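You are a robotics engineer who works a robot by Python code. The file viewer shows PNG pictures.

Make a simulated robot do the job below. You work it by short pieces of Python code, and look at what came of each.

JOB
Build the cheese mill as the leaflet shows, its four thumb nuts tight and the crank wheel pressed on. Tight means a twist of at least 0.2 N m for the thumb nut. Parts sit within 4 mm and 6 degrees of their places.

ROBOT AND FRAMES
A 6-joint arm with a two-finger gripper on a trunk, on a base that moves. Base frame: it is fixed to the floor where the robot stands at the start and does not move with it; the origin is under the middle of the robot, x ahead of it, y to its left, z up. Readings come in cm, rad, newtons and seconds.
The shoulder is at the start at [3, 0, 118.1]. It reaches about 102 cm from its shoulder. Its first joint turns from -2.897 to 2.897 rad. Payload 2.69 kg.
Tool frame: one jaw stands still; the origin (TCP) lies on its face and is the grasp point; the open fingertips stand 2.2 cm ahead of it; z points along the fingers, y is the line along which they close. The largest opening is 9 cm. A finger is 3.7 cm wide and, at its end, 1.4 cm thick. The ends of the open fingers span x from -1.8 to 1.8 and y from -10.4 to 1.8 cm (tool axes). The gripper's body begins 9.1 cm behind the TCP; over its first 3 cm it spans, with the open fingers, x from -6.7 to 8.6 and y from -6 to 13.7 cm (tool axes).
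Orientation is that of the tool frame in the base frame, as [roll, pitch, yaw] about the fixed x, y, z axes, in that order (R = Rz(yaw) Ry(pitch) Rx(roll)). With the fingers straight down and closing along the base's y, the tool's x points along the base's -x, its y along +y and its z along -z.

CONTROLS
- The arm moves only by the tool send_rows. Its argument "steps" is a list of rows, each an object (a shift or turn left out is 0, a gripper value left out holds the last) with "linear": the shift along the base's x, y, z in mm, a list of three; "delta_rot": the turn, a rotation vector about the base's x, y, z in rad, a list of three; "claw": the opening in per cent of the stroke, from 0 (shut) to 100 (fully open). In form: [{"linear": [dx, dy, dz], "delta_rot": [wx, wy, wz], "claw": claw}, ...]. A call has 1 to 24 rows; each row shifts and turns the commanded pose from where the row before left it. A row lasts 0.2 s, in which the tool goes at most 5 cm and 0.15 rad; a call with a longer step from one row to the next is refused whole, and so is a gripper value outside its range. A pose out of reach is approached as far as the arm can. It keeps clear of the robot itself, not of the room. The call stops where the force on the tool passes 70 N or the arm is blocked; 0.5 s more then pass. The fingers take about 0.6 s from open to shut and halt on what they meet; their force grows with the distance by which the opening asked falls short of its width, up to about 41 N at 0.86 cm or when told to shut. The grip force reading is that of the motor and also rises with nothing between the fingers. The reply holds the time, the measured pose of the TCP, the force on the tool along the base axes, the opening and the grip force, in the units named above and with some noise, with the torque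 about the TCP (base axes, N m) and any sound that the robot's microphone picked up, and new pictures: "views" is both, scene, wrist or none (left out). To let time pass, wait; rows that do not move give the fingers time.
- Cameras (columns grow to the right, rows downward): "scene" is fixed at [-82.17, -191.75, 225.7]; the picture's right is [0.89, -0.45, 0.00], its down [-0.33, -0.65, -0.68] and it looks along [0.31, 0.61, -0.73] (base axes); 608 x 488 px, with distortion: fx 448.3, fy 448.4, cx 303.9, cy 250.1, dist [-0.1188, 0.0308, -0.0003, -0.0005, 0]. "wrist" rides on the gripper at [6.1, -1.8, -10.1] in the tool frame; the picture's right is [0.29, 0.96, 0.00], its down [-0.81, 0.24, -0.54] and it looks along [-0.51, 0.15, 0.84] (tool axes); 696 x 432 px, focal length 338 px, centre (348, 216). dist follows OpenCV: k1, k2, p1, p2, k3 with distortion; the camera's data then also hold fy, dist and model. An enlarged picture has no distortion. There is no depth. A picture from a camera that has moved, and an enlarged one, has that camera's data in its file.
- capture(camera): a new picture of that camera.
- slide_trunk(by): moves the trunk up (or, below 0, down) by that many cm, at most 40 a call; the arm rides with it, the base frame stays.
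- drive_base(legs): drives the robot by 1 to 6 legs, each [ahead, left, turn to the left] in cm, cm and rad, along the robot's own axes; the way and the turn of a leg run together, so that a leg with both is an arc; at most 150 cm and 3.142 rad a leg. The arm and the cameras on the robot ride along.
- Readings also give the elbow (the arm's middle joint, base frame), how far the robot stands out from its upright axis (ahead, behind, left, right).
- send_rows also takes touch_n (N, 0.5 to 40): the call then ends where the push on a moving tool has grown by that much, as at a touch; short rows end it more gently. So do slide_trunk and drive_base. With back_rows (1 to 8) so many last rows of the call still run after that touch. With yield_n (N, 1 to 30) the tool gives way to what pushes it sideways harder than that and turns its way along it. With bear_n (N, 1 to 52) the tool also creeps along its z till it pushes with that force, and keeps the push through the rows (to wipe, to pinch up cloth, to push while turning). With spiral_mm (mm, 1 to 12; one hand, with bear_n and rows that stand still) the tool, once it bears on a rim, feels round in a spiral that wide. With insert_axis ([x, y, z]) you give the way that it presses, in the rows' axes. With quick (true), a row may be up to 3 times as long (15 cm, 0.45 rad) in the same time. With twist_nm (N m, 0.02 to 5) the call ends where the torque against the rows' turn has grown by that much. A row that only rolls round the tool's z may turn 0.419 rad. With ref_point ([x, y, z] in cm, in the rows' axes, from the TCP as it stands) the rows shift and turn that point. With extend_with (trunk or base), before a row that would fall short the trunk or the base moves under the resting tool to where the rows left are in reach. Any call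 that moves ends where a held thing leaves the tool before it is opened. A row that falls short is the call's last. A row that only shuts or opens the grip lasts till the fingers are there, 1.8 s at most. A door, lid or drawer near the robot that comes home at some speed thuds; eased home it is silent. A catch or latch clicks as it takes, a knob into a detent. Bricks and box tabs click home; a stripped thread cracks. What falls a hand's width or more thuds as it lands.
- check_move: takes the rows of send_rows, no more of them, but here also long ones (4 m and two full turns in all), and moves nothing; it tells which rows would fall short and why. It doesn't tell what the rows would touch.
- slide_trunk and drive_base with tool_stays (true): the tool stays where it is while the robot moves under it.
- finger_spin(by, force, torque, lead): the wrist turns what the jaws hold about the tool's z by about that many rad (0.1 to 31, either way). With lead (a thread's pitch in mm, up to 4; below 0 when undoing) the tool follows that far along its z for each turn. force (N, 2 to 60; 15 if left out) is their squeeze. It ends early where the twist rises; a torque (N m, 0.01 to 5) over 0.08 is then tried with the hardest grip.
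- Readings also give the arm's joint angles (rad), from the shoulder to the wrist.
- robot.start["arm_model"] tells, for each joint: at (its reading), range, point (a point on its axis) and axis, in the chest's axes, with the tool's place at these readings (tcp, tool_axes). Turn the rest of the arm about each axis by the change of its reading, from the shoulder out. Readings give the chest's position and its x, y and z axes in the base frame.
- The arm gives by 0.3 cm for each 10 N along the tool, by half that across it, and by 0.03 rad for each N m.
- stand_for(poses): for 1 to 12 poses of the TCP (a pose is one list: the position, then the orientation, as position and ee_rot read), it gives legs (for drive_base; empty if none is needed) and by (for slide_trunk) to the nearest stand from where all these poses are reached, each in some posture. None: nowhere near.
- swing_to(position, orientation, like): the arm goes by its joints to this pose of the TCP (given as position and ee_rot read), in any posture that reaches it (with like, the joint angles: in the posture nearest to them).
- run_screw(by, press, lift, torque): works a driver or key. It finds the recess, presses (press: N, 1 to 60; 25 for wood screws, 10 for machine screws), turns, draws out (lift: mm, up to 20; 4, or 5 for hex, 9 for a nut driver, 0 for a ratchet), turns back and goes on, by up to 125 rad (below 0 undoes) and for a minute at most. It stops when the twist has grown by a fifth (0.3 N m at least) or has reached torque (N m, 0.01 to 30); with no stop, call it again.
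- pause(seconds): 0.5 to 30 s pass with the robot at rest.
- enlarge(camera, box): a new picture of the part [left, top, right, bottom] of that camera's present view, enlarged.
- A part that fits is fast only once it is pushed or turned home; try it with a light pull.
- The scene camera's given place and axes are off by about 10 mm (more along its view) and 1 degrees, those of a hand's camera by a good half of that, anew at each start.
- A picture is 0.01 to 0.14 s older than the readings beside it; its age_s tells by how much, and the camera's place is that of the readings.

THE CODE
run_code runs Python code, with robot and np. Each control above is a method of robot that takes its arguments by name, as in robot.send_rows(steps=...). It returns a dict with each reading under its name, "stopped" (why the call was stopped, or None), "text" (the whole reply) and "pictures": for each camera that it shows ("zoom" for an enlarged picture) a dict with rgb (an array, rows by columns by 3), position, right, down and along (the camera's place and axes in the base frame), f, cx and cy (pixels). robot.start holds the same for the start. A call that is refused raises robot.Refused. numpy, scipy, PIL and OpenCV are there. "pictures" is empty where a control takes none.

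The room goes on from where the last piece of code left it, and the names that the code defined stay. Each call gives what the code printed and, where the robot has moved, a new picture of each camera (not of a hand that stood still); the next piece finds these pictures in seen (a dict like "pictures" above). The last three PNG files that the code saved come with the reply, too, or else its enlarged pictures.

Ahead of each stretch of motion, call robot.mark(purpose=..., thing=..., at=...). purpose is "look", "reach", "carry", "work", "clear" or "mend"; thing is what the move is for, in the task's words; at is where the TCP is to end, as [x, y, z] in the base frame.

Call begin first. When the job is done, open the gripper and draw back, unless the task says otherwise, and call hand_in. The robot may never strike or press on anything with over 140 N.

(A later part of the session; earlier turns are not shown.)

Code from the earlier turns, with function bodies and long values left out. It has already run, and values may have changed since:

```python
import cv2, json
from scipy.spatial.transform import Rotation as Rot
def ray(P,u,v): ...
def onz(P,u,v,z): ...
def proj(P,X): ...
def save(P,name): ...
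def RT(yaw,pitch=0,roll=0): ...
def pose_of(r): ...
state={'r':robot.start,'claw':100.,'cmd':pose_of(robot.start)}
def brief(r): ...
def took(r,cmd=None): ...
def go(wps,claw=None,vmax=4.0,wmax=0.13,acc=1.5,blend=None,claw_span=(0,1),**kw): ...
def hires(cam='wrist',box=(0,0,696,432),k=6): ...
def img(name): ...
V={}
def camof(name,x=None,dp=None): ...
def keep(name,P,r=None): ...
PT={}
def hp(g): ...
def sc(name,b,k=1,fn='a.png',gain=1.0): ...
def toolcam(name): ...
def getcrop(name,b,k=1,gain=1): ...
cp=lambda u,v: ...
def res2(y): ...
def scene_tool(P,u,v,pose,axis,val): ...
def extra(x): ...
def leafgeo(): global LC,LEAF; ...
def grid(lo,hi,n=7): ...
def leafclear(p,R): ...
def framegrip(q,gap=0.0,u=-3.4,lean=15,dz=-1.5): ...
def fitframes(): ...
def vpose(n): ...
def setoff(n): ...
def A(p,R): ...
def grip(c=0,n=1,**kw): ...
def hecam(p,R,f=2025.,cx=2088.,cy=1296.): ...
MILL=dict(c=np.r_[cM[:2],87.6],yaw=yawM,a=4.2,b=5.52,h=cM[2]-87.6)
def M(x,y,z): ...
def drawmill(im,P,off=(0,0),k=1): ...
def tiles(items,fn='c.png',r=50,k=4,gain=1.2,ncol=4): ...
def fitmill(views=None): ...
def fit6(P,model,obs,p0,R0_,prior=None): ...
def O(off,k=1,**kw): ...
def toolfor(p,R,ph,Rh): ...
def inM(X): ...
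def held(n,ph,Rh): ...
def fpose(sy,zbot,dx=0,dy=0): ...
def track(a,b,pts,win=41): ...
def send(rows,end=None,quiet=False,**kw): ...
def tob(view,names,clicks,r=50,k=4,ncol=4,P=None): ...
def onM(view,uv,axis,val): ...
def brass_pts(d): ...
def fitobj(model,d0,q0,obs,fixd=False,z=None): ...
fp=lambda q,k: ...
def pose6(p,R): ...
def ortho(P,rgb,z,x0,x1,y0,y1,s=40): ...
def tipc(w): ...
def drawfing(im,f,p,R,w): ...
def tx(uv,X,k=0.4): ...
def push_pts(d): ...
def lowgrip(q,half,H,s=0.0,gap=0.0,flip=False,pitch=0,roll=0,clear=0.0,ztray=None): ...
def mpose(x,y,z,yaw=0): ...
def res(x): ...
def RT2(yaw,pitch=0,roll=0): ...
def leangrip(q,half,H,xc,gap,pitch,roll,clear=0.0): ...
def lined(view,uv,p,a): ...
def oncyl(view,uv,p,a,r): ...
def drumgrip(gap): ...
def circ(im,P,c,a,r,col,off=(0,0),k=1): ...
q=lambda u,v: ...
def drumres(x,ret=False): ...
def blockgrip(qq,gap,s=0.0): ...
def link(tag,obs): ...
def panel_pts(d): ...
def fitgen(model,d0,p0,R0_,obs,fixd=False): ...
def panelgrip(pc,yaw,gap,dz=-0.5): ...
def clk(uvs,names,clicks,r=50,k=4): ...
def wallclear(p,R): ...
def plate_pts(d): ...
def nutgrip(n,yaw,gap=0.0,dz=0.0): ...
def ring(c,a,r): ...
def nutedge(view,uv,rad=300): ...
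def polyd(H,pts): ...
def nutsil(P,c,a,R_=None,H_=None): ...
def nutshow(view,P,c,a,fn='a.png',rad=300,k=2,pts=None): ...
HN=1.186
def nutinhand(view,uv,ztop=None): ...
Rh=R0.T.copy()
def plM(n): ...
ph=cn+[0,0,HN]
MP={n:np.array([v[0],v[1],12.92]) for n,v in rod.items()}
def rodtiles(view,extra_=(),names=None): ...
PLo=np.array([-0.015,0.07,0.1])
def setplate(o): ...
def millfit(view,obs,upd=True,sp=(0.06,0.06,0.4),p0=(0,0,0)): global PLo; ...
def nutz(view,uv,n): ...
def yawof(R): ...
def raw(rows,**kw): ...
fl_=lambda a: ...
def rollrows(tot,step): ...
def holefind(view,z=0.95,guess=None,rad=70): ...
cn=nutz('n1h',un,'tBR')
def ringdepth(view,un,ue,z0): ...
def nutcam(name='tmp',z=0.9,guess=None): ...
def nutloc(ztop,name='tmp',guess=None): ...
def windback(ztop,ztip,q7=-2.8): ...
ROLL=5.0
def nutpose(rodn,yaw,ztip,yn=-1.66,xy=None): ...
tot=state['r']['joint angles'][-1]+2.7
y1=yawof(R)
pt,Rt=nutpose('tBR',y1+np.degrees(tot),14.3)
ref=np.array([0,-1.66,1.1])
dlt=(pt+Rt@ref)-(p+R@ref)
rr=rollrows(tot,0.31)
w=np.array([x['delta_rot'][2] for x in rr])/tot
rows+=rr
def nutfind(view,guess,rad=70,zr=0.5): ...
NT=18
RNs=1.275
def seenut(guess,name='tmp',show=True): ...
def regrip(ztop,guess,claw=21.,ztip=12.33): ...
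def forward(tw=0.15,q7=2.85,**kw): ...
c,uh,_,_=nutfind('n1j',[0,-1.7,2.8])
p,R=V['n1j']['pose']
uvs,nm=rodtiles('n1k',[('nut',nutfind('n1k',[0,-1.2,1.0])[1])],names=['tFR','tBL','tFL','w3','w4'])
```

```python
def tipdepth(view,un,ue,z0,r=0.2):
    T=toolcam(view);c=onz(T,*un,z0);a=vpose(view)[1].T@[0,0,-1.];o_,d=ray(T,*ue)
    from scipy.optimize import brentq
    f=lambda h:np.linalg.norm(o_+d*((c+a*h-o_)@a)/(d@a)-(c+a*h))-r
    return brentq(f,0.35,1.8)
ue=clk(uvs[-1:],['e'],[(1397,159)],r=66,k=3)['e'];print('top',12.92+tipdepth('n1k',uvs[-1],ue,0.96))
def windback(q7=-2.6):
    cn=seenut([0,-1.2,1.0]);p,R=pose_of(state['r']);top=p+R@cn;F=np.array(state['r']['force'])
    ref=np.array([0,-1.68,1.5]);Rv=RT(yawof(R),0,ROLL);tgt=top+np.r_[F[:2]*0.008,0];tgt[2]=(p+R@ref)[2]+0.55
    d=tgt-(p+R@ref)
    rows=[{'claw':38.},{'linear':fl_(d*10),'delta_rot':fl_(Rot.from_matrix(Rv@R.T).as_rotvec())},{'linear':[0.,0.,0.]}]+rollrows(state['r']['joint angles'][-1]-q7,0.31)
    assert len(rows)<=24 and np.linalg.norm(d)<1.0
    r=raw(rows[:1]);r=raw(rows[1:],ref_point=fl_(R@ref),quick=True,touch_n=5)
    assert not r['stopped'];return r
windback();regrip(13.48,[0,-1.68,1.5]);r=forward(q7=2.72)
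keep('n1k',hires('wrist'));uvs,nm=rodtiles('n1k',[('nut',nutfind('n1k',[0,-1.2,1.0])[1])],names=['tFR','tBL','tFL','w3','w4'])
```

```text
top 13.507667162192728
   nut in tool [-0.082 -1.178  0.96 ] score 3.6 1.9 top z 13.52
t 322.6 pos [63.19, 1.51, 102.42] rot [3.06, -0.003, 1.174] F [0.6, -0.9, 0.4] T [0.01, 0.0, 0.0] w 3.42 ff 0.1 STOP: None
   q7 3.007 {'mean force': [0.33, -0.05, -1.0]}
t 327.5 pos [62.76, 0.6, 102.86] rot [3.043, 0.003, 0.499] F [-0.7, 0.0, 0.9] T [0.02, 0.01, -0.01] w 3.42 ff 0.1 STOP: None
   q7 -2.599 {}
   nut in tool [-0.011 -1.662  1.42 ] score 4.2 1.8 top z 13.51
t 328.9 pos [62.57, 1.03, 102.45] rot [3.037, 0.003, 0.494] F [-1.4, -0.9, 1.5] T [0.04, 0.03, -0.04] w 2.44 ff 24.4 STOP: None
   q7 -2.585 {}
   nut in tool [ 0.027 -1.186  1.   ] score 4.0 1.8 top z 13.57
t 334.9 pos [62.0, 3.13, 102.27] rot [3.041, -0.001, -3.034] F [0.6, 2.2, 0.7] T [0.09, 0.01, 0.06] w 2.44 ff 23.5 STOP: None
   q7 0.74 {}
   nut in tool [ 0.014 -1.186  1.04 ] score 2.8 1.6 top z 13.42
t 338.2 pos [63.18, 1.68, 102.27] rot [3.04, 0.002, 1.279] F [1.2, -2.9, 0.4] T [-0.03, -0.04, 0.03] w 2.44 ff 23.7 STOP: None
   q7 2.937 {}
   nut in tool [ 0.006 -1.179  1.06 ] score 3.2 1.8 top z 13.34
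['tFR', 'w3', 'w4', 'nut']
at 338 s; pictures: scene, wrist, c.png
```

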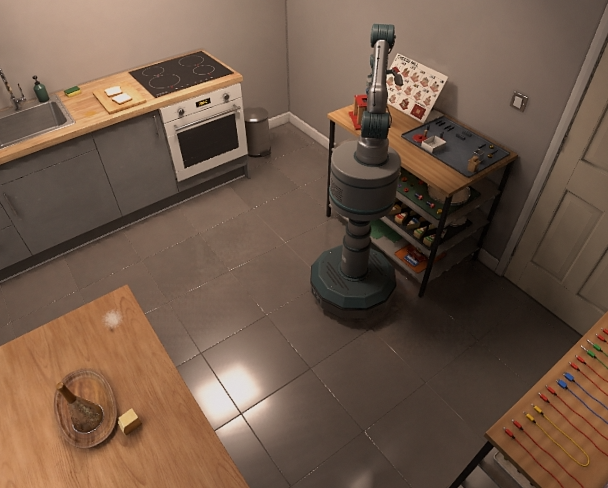

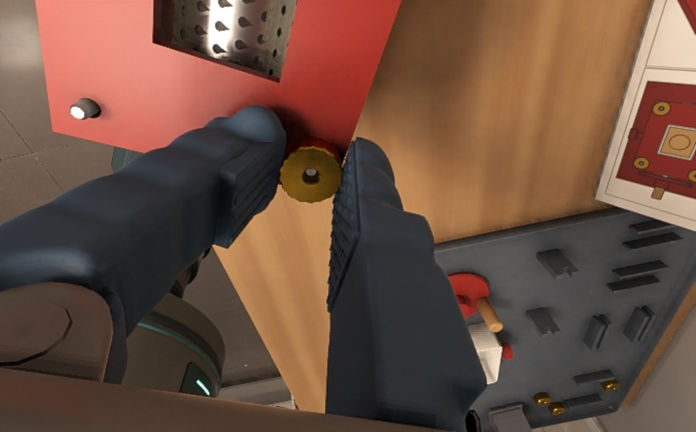

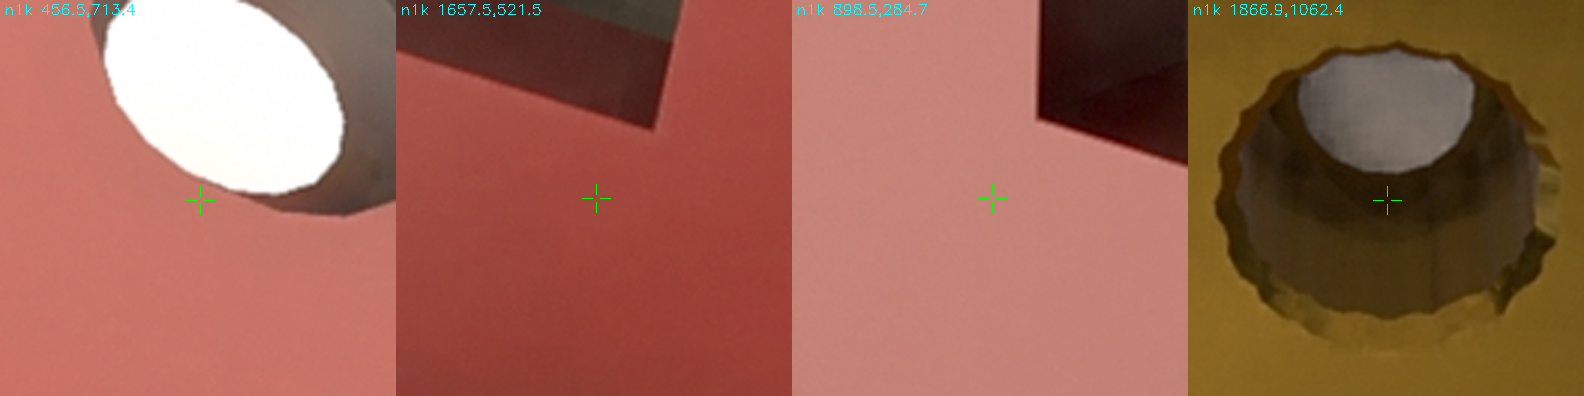

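```python
ue=clk(uvs[-1:],['e'],[(1390,173)],r=66,k=3)['e'];zt=12.92+tipdepth('n1k',uvs[-1],ue,1.06);print('top',zt)
windback();regrip(zt,[0,-1.68,1.6]);r=forward(q7=2.68)
keep('n1k',hires('wrist'));uvs,nm=rodtiles('n1k',[('nut',nutfind('n1k',[0,-1.2,1.0])[1])],names=['tFR','tBL','tFL','w3','w4'])
```

```text
top 13.433986667294151
   nut in tool [ 0.006 -1.179  1.06 ] score 3.2 1.8 top z 13.34
t 339.0 pos [63.3, 1.73, 102.36] rot [3.042, 0.004, 1.275] F [2.6, -1.8, -0.8] T [0.0, -0.04, -0.01] w 3.41 ff 0.3 STOP: None
   q7 2.941 {'mean force': [2.18, -1.6, -0.75]}
t 343.9 pos [62.91, 0.66, 102.91] rot [3.058, -0.001, 0.541] F [-0.4, 0.9, -0.5] T [0.0, 0.05, 0.01] w 3.41 ff 0.3 STOP: None
   q7 -2.655 {}
   nut in tool [-0.048 -1.633  1.58 ] score 4.3 1.8 top z 13.39
t 345.7 pos [62.7, 0.98, 102.28] rot [3.052, 0.002, 0.533] F [-0.6, 2.6, 1.5] T [-0.01, -0.04, 0.02] w 2.48 ff 24.4 STOP: None
   q7 -2.637 {}
   nut in tool [-0.051 -1.199  1.04 ] score 4.0 1.8 top z 13.40
t 352.0 pos [60.96, 2.09, 102.36] rot [3.051, -0.011, -1.808] F [2.7, 1.1, 0.1] T [0.02, 0.04, -0.1] w 2.39 ff 21.6 STOP: stopped in row 17: the torque grew by the amount asked; the commanded pose is now the measured one
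   q7 -0.471 {'stopped in row 17': 'the torque grew by the amount asked; the commanded pose is now the measured one'}
['tFR', 'tBL', 'tFL', 'w3', 'w4', 'nut']
at 352 s; pictures: scene, wrist, c.png
```

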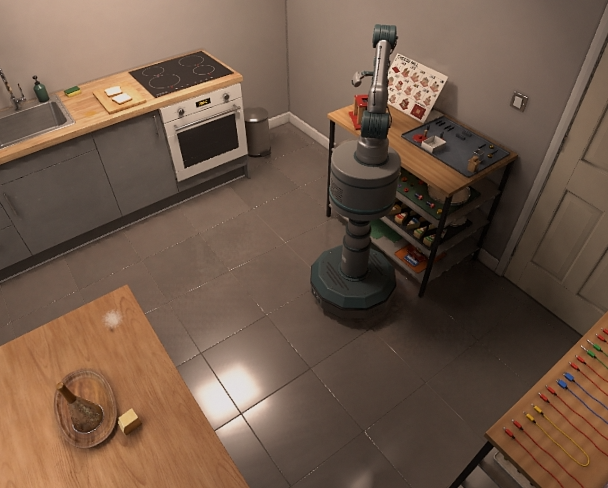

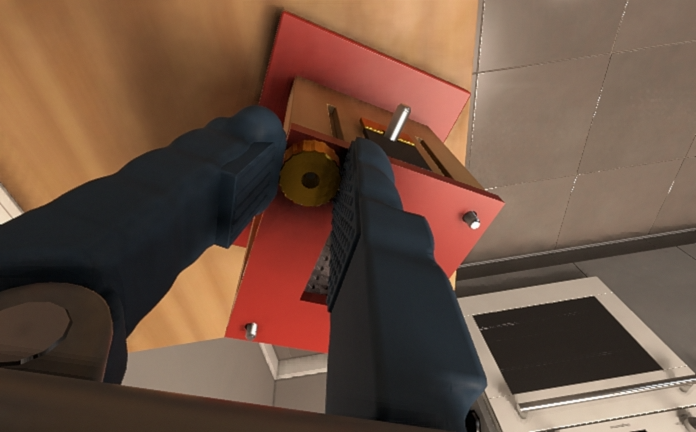

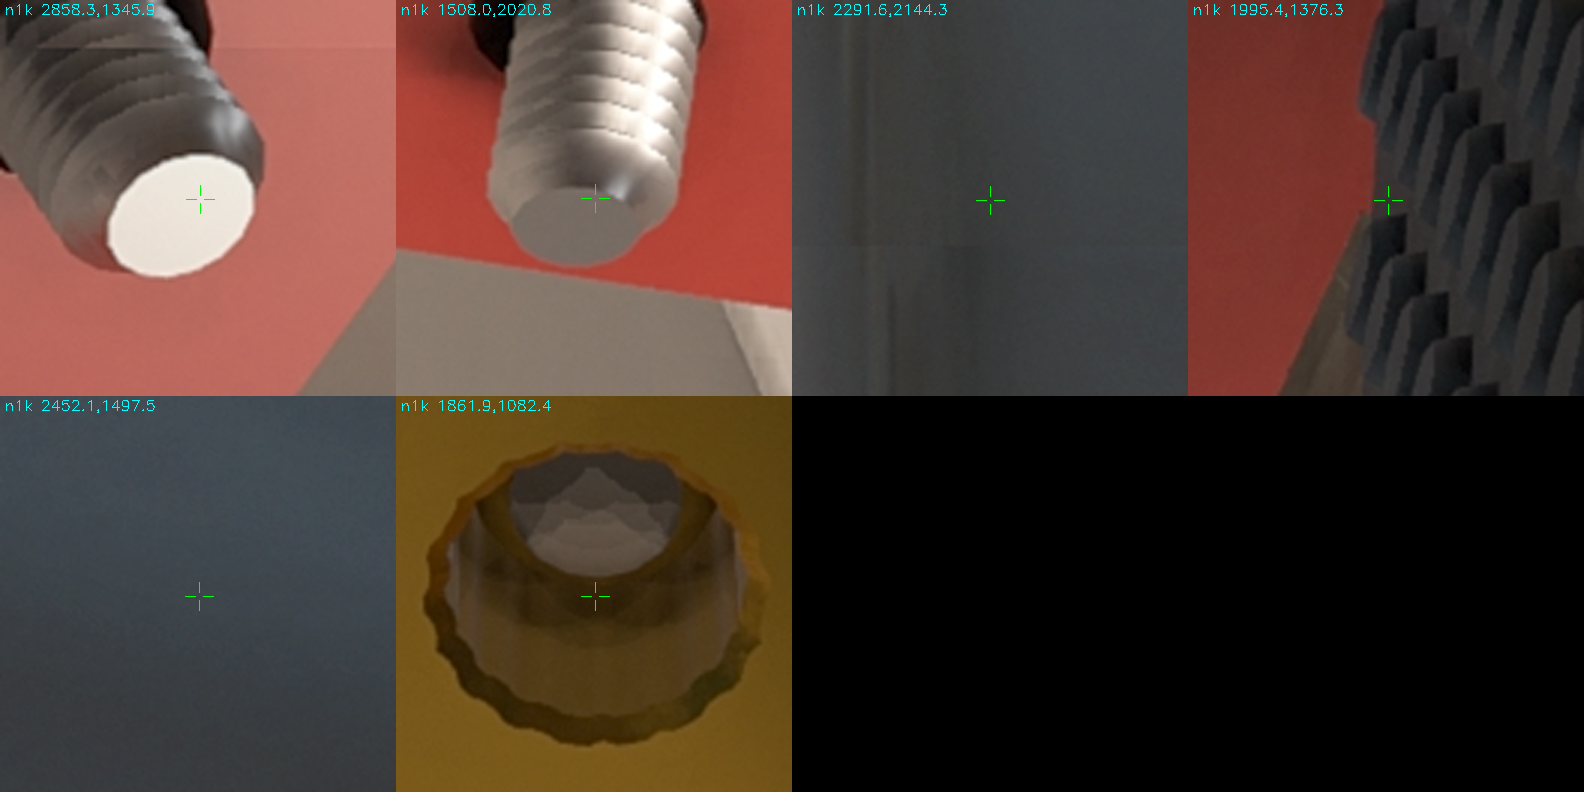

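```python
ue=clk(uvs[-1:],['e'],[(597,577)],r=66,k=3)['e'];zt=12.92+tipdepth('n1k',uvs[-1],ue,1.04);print('top',zt)
def twist(r,cn=(0,-1.19,1.2)):
    p,R=pose_of(r);d=-(R@np.array(cn))/100;return (np.array(r['ft_torque'])+np.cross(d,r['force']))[2]
def nudge(a,cn,step=0.03,**kw):
    p,R=pose_of(state['r']);n=int(np.ceil(a/step))
    r=raw([{'delta_rot':[0.,0.,-a/n]} for i in range(n)],ref_point=fl_(R@cn),**kw);print('   twist about rod %.3f'%twist(r,cn));return r
r=raw([{'claw':0.}]);cn=seenut([0,-1.2,1.0]);print(twist(r,cn))
r=nudge(0.09,cn+[0,0,0.15],twist_nm=0.5)
```

```text
top 13.401855238622066
t 352.6 pos [60.98, 2.09, 102.36] rot [3.047, -0.013, -1.809] F [-0.7, -1.2, 0.6] T [0.01, 0.07, -0.01] w 2.39 ff 39.4 STOP: None
   q7 -0.475 {'mean force': [0.59, -0.4, -0.33]}
   nut in tool [-0.162 -1.157  1.08 ] score 3.3 1.5 top z 13.39
Traceback (most recent call last):
  File "code157", line 7, in <module>
    r=raw([{'claw':0.}]);cn=seenut([0,-1.2,1.0]);print(twist(r,cn))
                            ~~~~~~^^^^^^^^^^^^^^
  File "code154", line 7, in seenut
    assert s2>1.55,'nut not seen'
           ^^^^^^^
AssertionError: nut not seen
at 353 s; pictures: scene, wrist, 1954_zoom.png, 1955_zoom.png, 1956_zoom.png
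```

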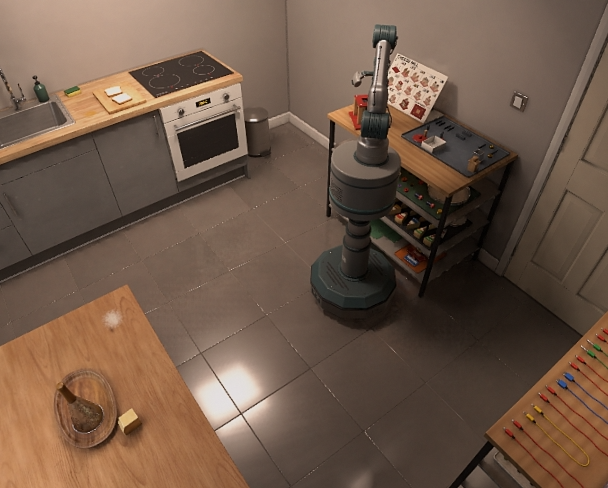

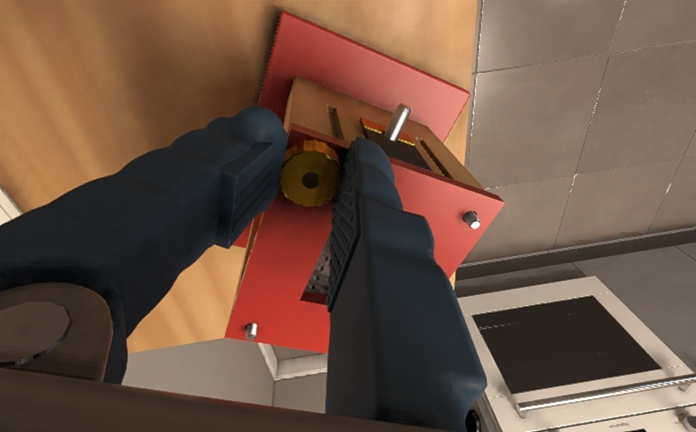

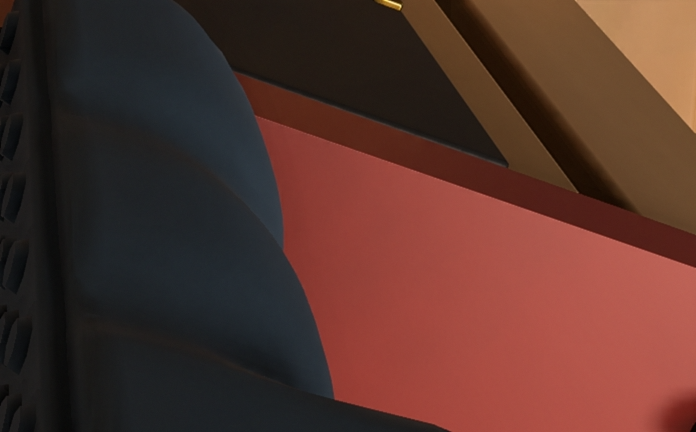

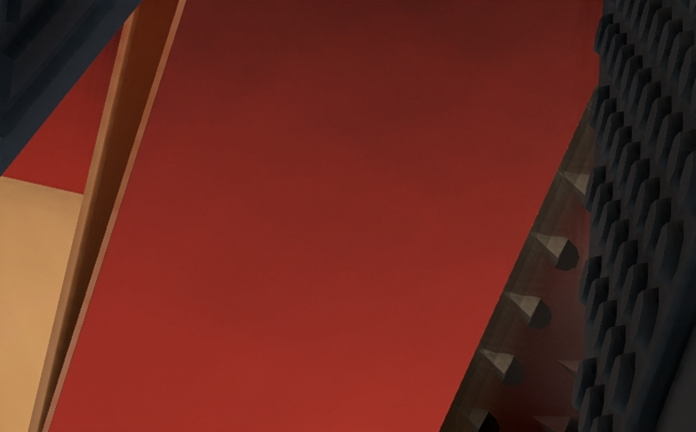

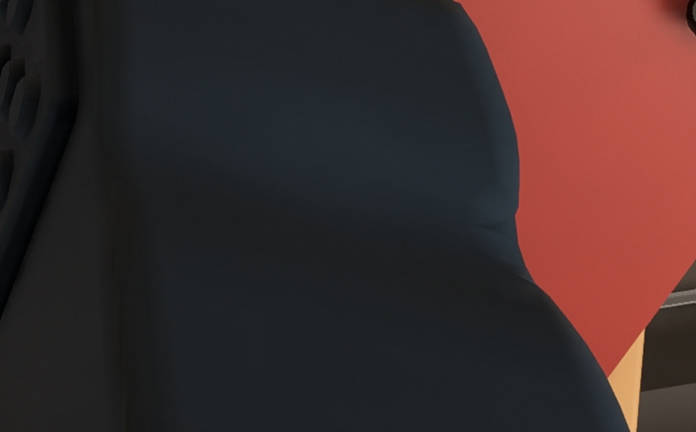

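```python
def tiny(): save(np.zeros((8,8,3),np.uint8),'a.png')
def seenut(guess,name='tmp',show=True):
    keep(name,hires('wrist',(232,72,464,288)));c,uh,s1,s2=nutfind(name,guess);tiny()
    p,R=V[name]['pose']
    if show: print('   nut in tool',c,'score %.1f %.1f'%(s1,s2),'top z %.2f'%inM(p+R@c)[2])
    assert s2>1.3,'nut not seen'
    return c
cn=np.array([-0.15,-1.16,1.2]);tiny()
for i in range(4):
    r=nudge(0.09,cn,twist_nm=0.5)
    if twist(r,cn)>0.27 or r['stopped']: break
```

```text
t 353.4 pos [61.04, 2.17, 102.27] rot [3.055, -0.011, -1.89] F [1.3, -0.8, -0.8] T [0.05, -0.04, 0.12] w 2.39 ff 40.1 STOP: None
   q7 -0.393 {}
   twist about rod 0.126
t 354.3 pos [61.01, 2.29, 102.42] rot [3.055, -0.011, -1.982] F [2.1, -1.1, 0.2] T [0.01, -0.07, 0.17] w 2.39 ff 39.8 STOP: None
   q7 -0.304 {}
   twist about rod 0.175
t 355.2 pos [60.98, 2.43, 102.33] rot [3.056, -0.012, -2.071] F [1.8, -2.3, 0.4] T [0.01, -0.04, 0.14] w 2.39 ff 39.9 STOP: None
   q7 -0.218 {}
   twist about rod 0.156
t 356.0 pos [61.16, 2.46, 102.19] rot [3.055, -0.013, -2.156] F [1.9, -1.8, -0.3] T [0.02, 0.0, 0.14] w 2.39 ff 39.5 STOP: None
   q7 -0.136 {}
   twist about rod 0.148
at 356 s; pictures: scene, wrist, a.png
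```

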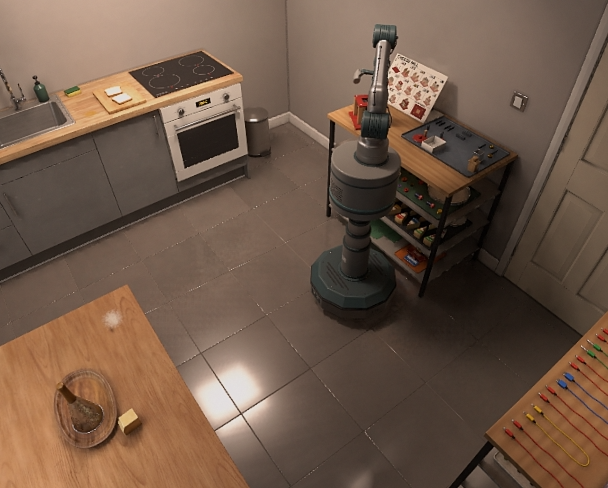

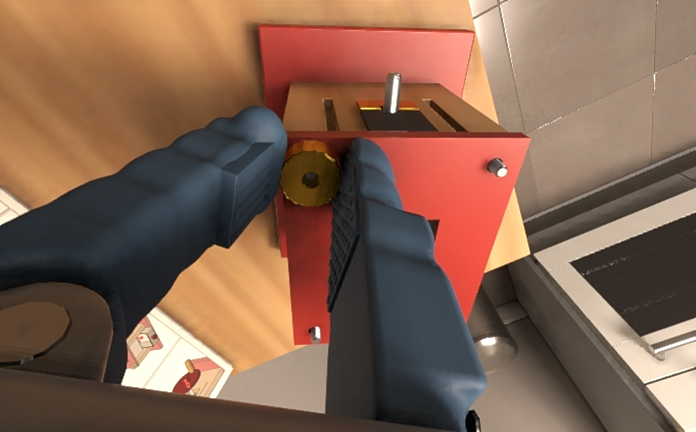

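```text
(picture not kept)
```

```python
keep('n1l',hires('wrist'))
a=getcrop('tmp',(1862-1392-240,1085-432-280,1862-1392+240,1085-432+220),1.6,1.8);b=getcrop('n1l',(1862-240,1085-280,1862+240,1085+220),1.6,1.8);save(np.hstack([a,b]),'a.png')
uvs,nm=rodtiles('n1l',names=['tFR','tBL','c4','c1'])
```

```text
['tFR', 'tBL', 'c4', 'c1']
at 356 s; pictures: a.png, c.png
```

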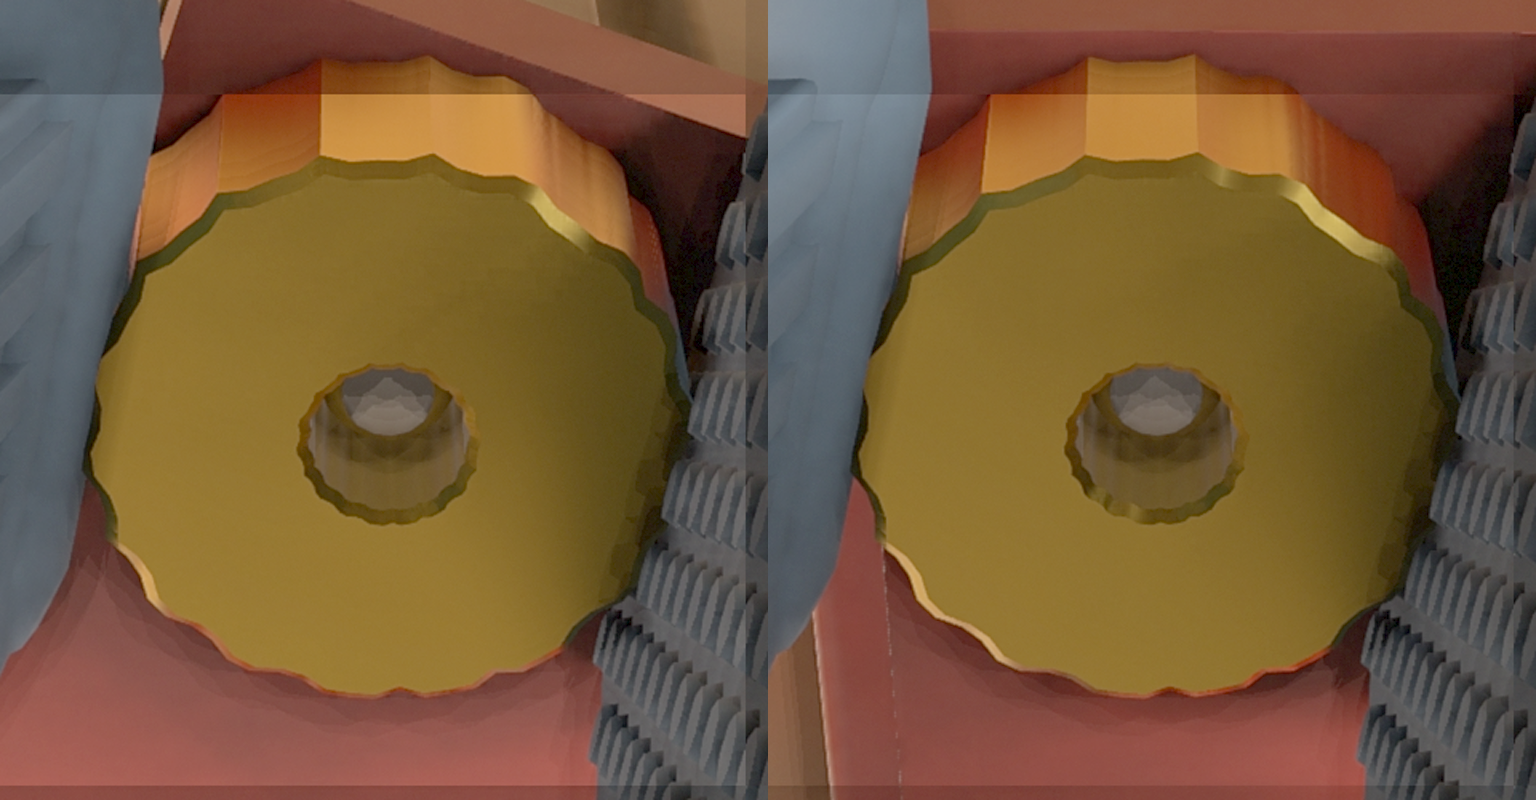

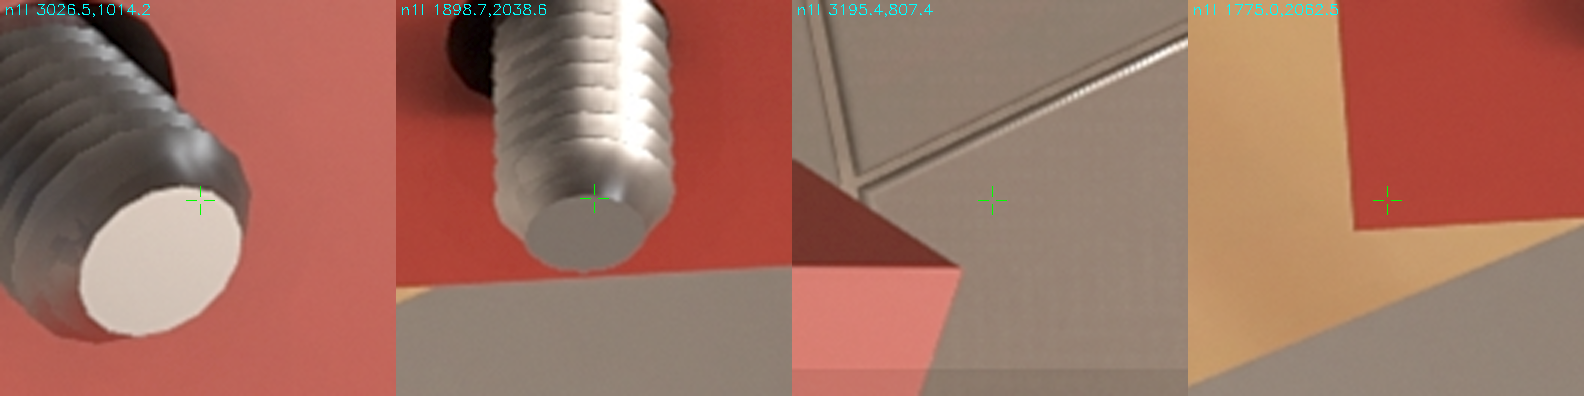

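```python
tiny()
for i in range(4):
    r=nudge(0.25,cn,step=0.05,twist_nm=0.2)
    if twist(r,cn)>0.27 or r['stopped']: break
print(r['text'])
```

```text
t 357.7 pos [61.2, 2.7, 102.28] rot [3.052, -0.013, -2.406] F [1.7, -1.3, 0.3] T [0.02, 0.01, 0.22] w 2.39 ff 39.9 STOP: None
   q7 0.11 {}
   twist about rod 0.219
t 359.7 pos [61.37, 2.9, 102.38] rot [3.056, -0.007, -2.651] F [2.9, -2.5, 0.4] T [0.02, -0.02, 0.34] w 2.39 ff 39.3 STOP: None
   q7 0.36 {}
   twist about rod 0.330
time: 359.7
position: [61.37, 2.9, 102.38]
ee_rot: [3.056, -0.007, -2.651]
force: [2.9, -2.5, 0.4]
ft_torque: [0.02, -0.02, 0.34]
grip_width: 2.39
finger_force: 39.3
joint angles: [-0.93, 0.576, 0.0, 1.782, 0.117, 0.754, 0.36]
elbow: [44.82, -22.67, 150.08]
joints allow a turn about the tool's z of: [2.618, -3.316]
trunk travel left (down, up): [-25.0, 29.0]
robot x, y, heading: [26.57, -43.0, 0.003]
stands out: [42.2, 27.0, 60.9, 27.0]
chest position: [27.0, -42.89, 118.09]
chest axes: [[1.0, 0.0034, -0.0023], [-0.0034, 1.0, -0.0019], [0.0023, 0.0019, 1.0]]
at 360 s; pictures: scene, wrist, a.png
```

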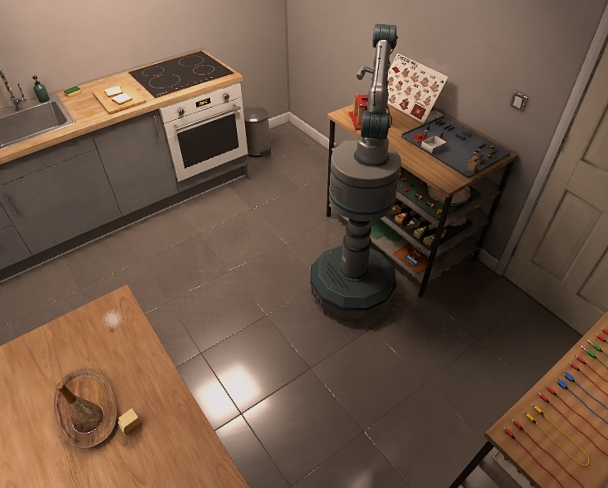

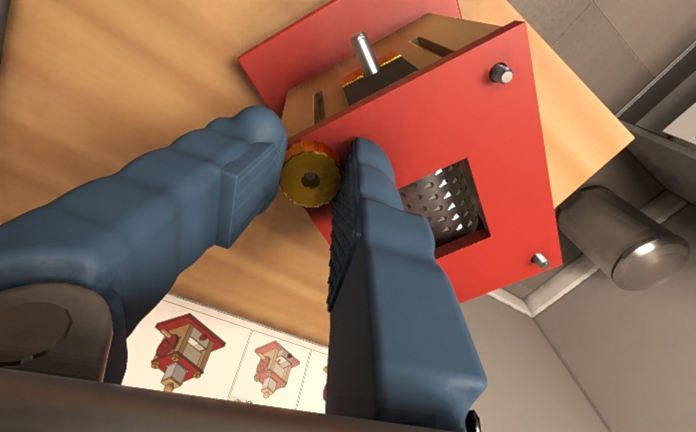

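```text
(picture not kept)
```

```python
o1l=clk(uvs,nm,[(161,261),(585,234),(962,267),(1354,230)],r=66,k=3)
millfit('n1l',o1l)
keep('n1m',hires('wrist'))
a=getcrop('n1l',(1862-240,1085-280,1862+240,1085+220),1.0,1.8);b=getcrop('n1m',(1862-240,1085-280,1862+240,1085+220),1.0,1.8);save(np.hstack([a,b]),'a.png')
uvs,nm=rodtiles('n1m',names=['tFR','tFL','c4','c2'])
```

```text
millfit 0.7 [ 0.102  0.132  0.127 -0.024 -0.     0.     0.022 -0.025 -0.435]
mill moved [-2.724 -0.953  0.   ] -15.044336537861346
['tFR', 'tFL', 'c4', 'c2']
at 360 s; pictures: a.png, c.png
```

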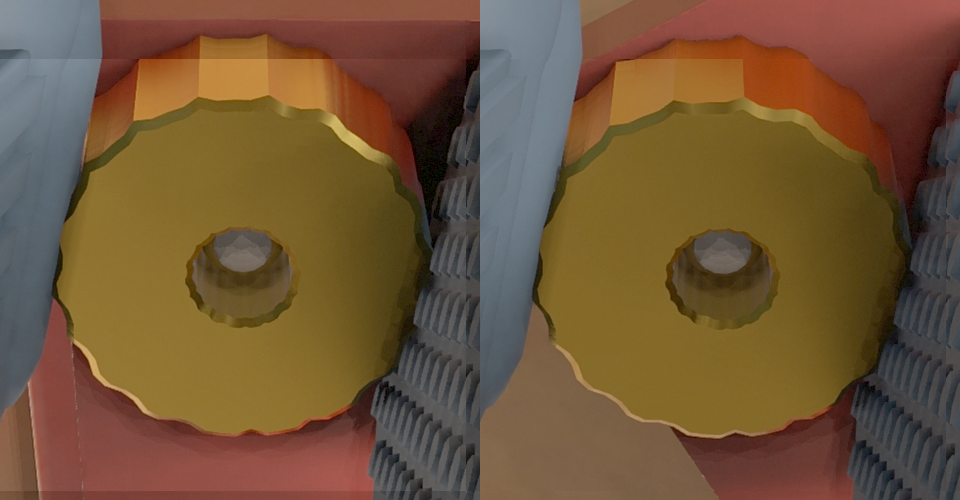

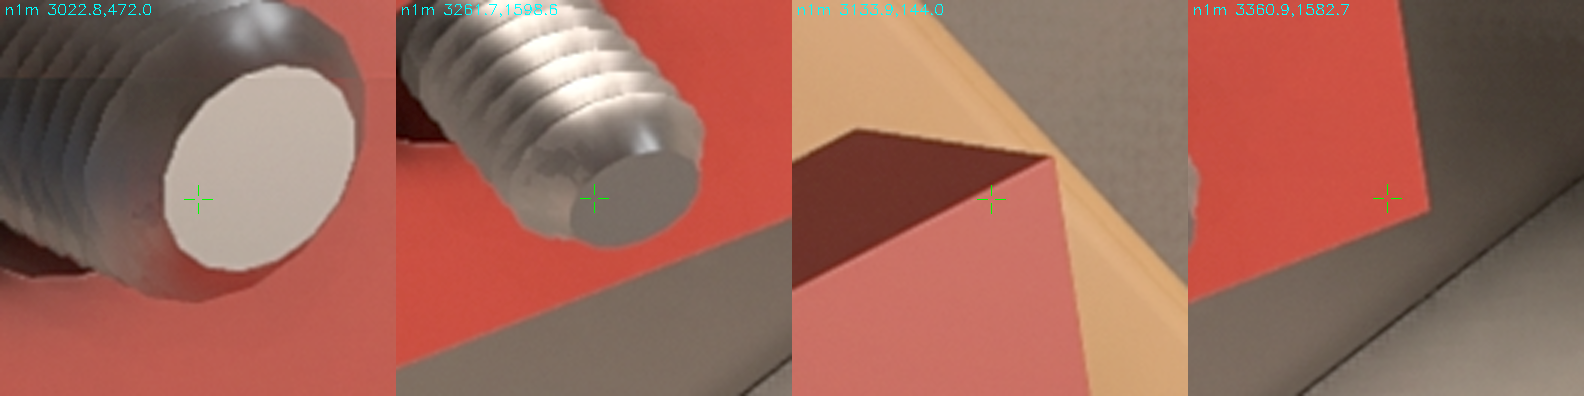

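```python
o1m=clk(uvs,nm,[(260,168),(635,199),(1055,156),(1430,210)],r=66,k=3)
millfit('n1m',o1m,p0=PLo,sp=(0.03,0.03,0.2))
ROLLP=4.0
def nutgrip(n,yaw,gap=0.0,dz=0.0):
    R=RT(yaw,0,ROLLP);p=np.r_[n[:2],0]-R@[0,-(1.25+gap),1.1];p[2]=86.27+dz-(R@[0,0,2.2])[2];return p,R
ims=[]
for vn in ('t3','wa'):
    im,f=ortho(camof(vn),img(vn),87.4,91,116,-61,-41,s=36)
    for n,yw in (('n3',48),('n4',40),('n2',99)): drawfing(im,f,*nutgrip(PT[n],yw,0.15),3.1)
    ims.append(im)
save(np.hstack(ims),'a.png');print([camof(v)['position'] for v in ('t3','wa')])
```

```text
millfit 1.4 [-0.094 -0.027 -0.091 -0.099 -0.001 -0.     0.024 -0.024 -0.418]
mill moved [-2.818 -0.979  0.   ] -15.134893492908882
[array([ 76.436, -36.817, 116.889]), array([ 34.778, -29.76 , 131.304])]
at 360 s; pictures: a.png
```

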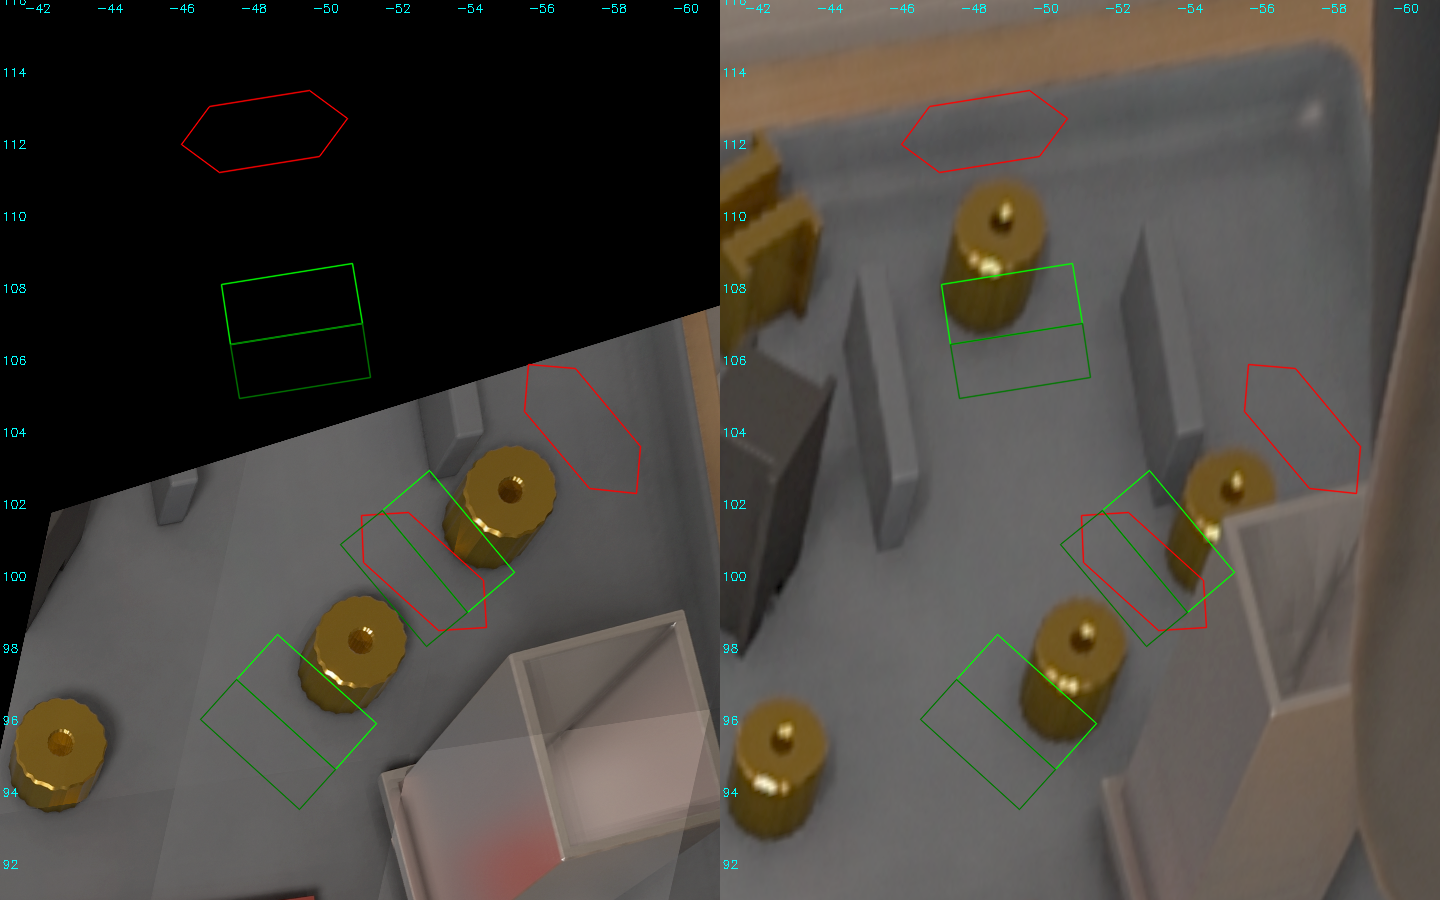

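```python
def leave(claw=38.,side=0.3,up=0.3):
    p,R=pose_of(state['r'])
    r=robot.send_rows(steps=[{'claw':claw},{'linear':fl_(R[:,1]*side*10+[0,0,up*10])}]);took(r);state['claw']=claw;brief(r)
    state['off']=(np.zeros(3),np.eye(3));return r
def tonut(n,yN,name):
    g=nutgrip(PT[n],yN,0.3);hv=(g[0]+[0,0,3.0],g[1]);c,C=state['cmd']
    wps=[(c+[0,0,3.6],C),(np.r_[hv[0][:2]+[-5,8],102.5],hv[1]),(hv[0]+[0,0,4],hv[1]),hv]
    robot.mark(purpose='reach',thing='thumb nut',at=fl_(g[0]))
    r=go(wps,claw=35.5,claw_span=(0.4,0.8),blend=2.5)
    keep(name,hires('wrist'));sc(name,(0,0,4176,2592),0.3,'b.png',1.3)
    c,uh,s1,s2=nutfind(name,g[1].T@(PT[n]-pose_of(r)[0]));p,R=pose_of(r);print(c,p+R@c,PT[n],s1,s2);return c
robot.mark(purpose='clear',thing='thumb nut',at=fl_(pose_of(state['r'])[0]+[0,0,4]))
leave();cn=tonut('n3',48,'n3a')
```

```text
t 360.8 pos [61.2, 3.1, 102.58] rot [3.056, -0.008, -2.662] F [-0.3, -0.2, 0.0] T [-0.02, -0.01, 0.0] w 3.41 ff 0.0 STOP: None
t 366.2 pos [97.26, -49.93, 91.53] rot [3.07, -0.003, -2.308] F [0.0, -0.1, -0.3] T [-0.01, 0.0, -0.01] w 3.22 ff 0.0 STOP: None
[ 0.154 -1.718  3.936] [ 98.208 -51.015  87.482] [ 98.205 -51.016  87.424] 3.176233819575967 1.5216568269941633
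at 366 s; pictures: scene, wrist, b.png
```

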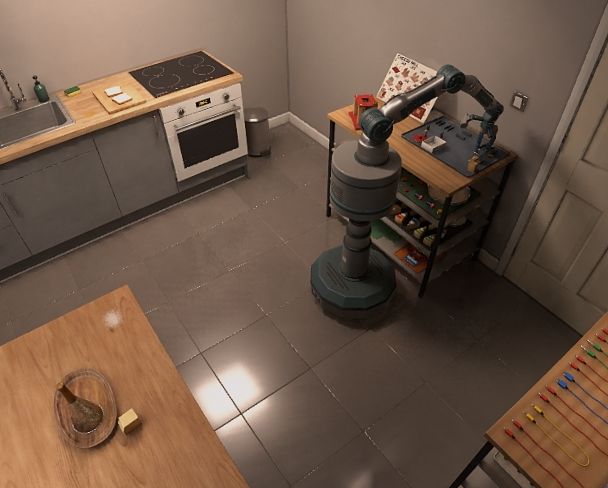

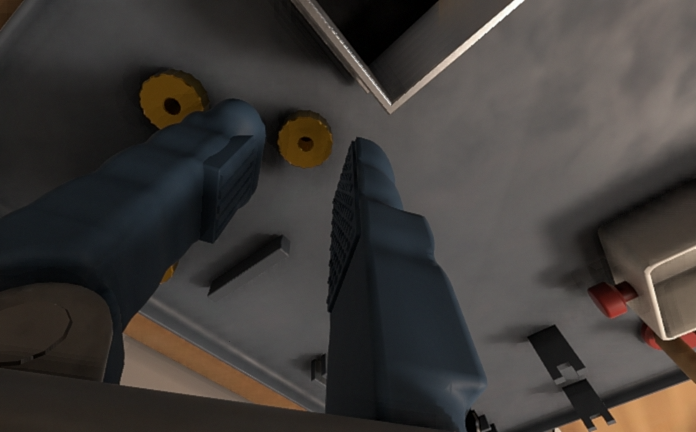

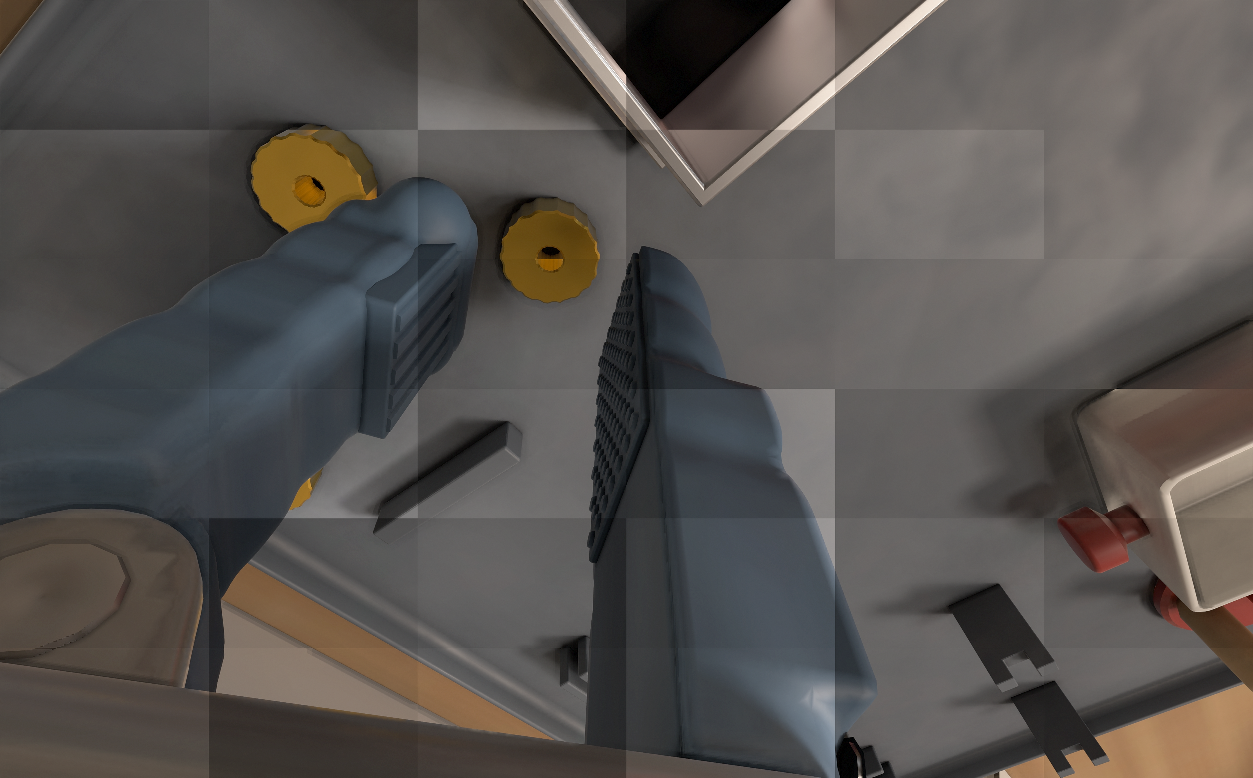

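```python
def picknut(cn,name):
    p,R=pose_of(state['r']);top=p+R@cn;c,C=state['cmd'];state['off']=(c-p,np.eye(3))
    q=top-R@[0,-1.4,1.1];q[2]=top[2]-1.17-(R@[0,0,2.2])[2]
    r=go([A(q+[0,0,0.7],C)],vmax=1.2,acc=0.6)
    r=go([A(q+[0,0,-0.5],C)],vmax=0.25,acc=0.2,touch_n=3.0)
    r=grip(0);assert 2.25<r['grip_width']<2.6
    return seenut([0,-1.2,1.0],name)
def tomill(cn,rodn,name,yaw=200):
    global ph,Rh
    p,R=pose_of(state['r']);c,C=state['cmd'];ph=cn+C.T@[0,0,-HN];Rh=RT(0,0,ROLLP).T
    state['off']=(c-p,np.eye(3))
    h=mpose(*MP[rodn][:2],13.65,yaw-MILL['yaw'])
    mid=RT((yaw+yawof(C))/2,0,ROLLP)
    wps=[(c+[0,0,8],C),(np.r_[(h[0][:2]+c[:2])/2,106],mid),(np.r_[h[0][:2]+[3,-4],107],h[1]),(h[0]+[0,0,2.0],h[1]),h]
    robot.mark(purpose='carry',thing='thumb nut',at=fl_(h[0]-[0,0,1.0]))
    r=go(wps,blend=3.5,acc=1.2,wmax=0.145)
    keep(name,hires('wrist'));c2,uh,s1,s2=nutfind(name,cn);print(cn,c2,s1,s2);sc(name,(0,0,4176,2592),0.3,'b.png',1.2);return c2
cn=picknut(cn,'n3b');cn=tomill(cn,'tFL','n3c');uvs,nm=rodtiles('n3c')
```

```text
t 367.3 pos [97.14, -50.09, 89.15] rot [3.07, -0.003, -2.308] F [0.1, -0.2, -0.4] T [-0.01, -0.05, -0.02] w 3.22 ff 0.1 STOP: None
t 368.8 pos [97.2, -50.12, 88.63] rot [3.07, -0.003, -2.308] F [-0.1, -0.6, 1.7] T [0.0, 0.02, 0.03] w 3.22 ff 0.1 STOP: stopped in row 5: the force on the tool changed by as much as was asked; the commanded pose now lies on the row's line, as far along as the tool got
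t 369.3 pos [97.19, -50.09, 88.63] rot [3.07, -0.003, -2.308] F [0.0, 0.2, 1.8] T [0.01, 0.0, -0.03] w 2.39 ff 41.1 STOP: None
   nut in tool [-0.022 -1.161  1.08 ] score 3.9 1.5 top z -0.32
t 376.0 pos [58.1, 14.01, 103.61] rot [3.067, -0.001, 0.348] F [-0.2, 0.1, -1.4] T [-0.01, 0.05, 0.01] w 2.39 ff 40.4 STOP: None
[-0.022 -1.161  1.08 ] [-0.023 -1.155  1.1  ] 4.701686679618266 1.6448080071278064
['tBR', 'tFR', 'tBL', 'tFL', 'c2', 'c3', 'c4', 'w1', 'w2', 'w3', 'w4']
at 376 s; pictures: scene, wrist, a.png, b.png, c.png
```

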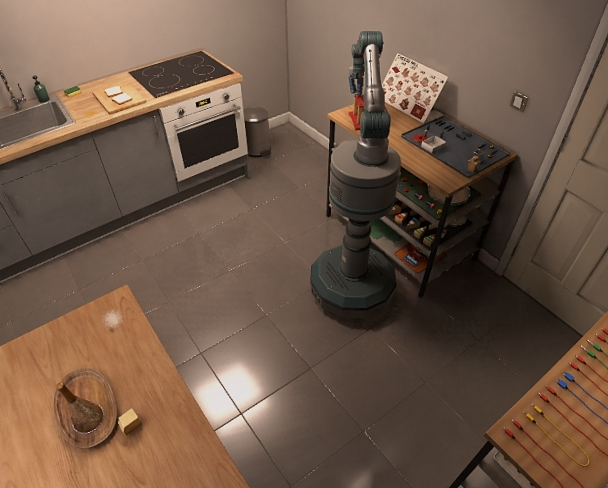

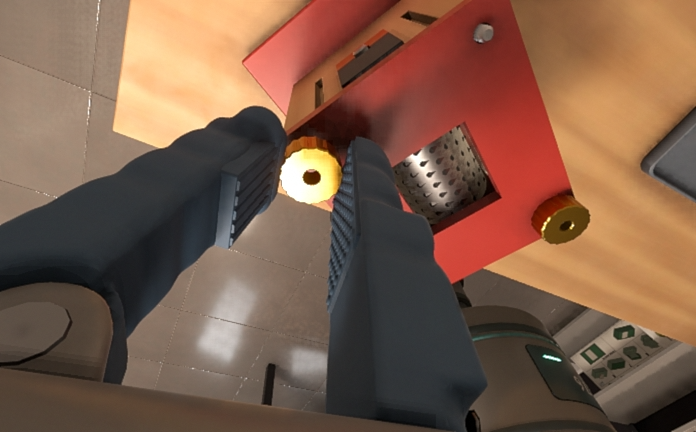

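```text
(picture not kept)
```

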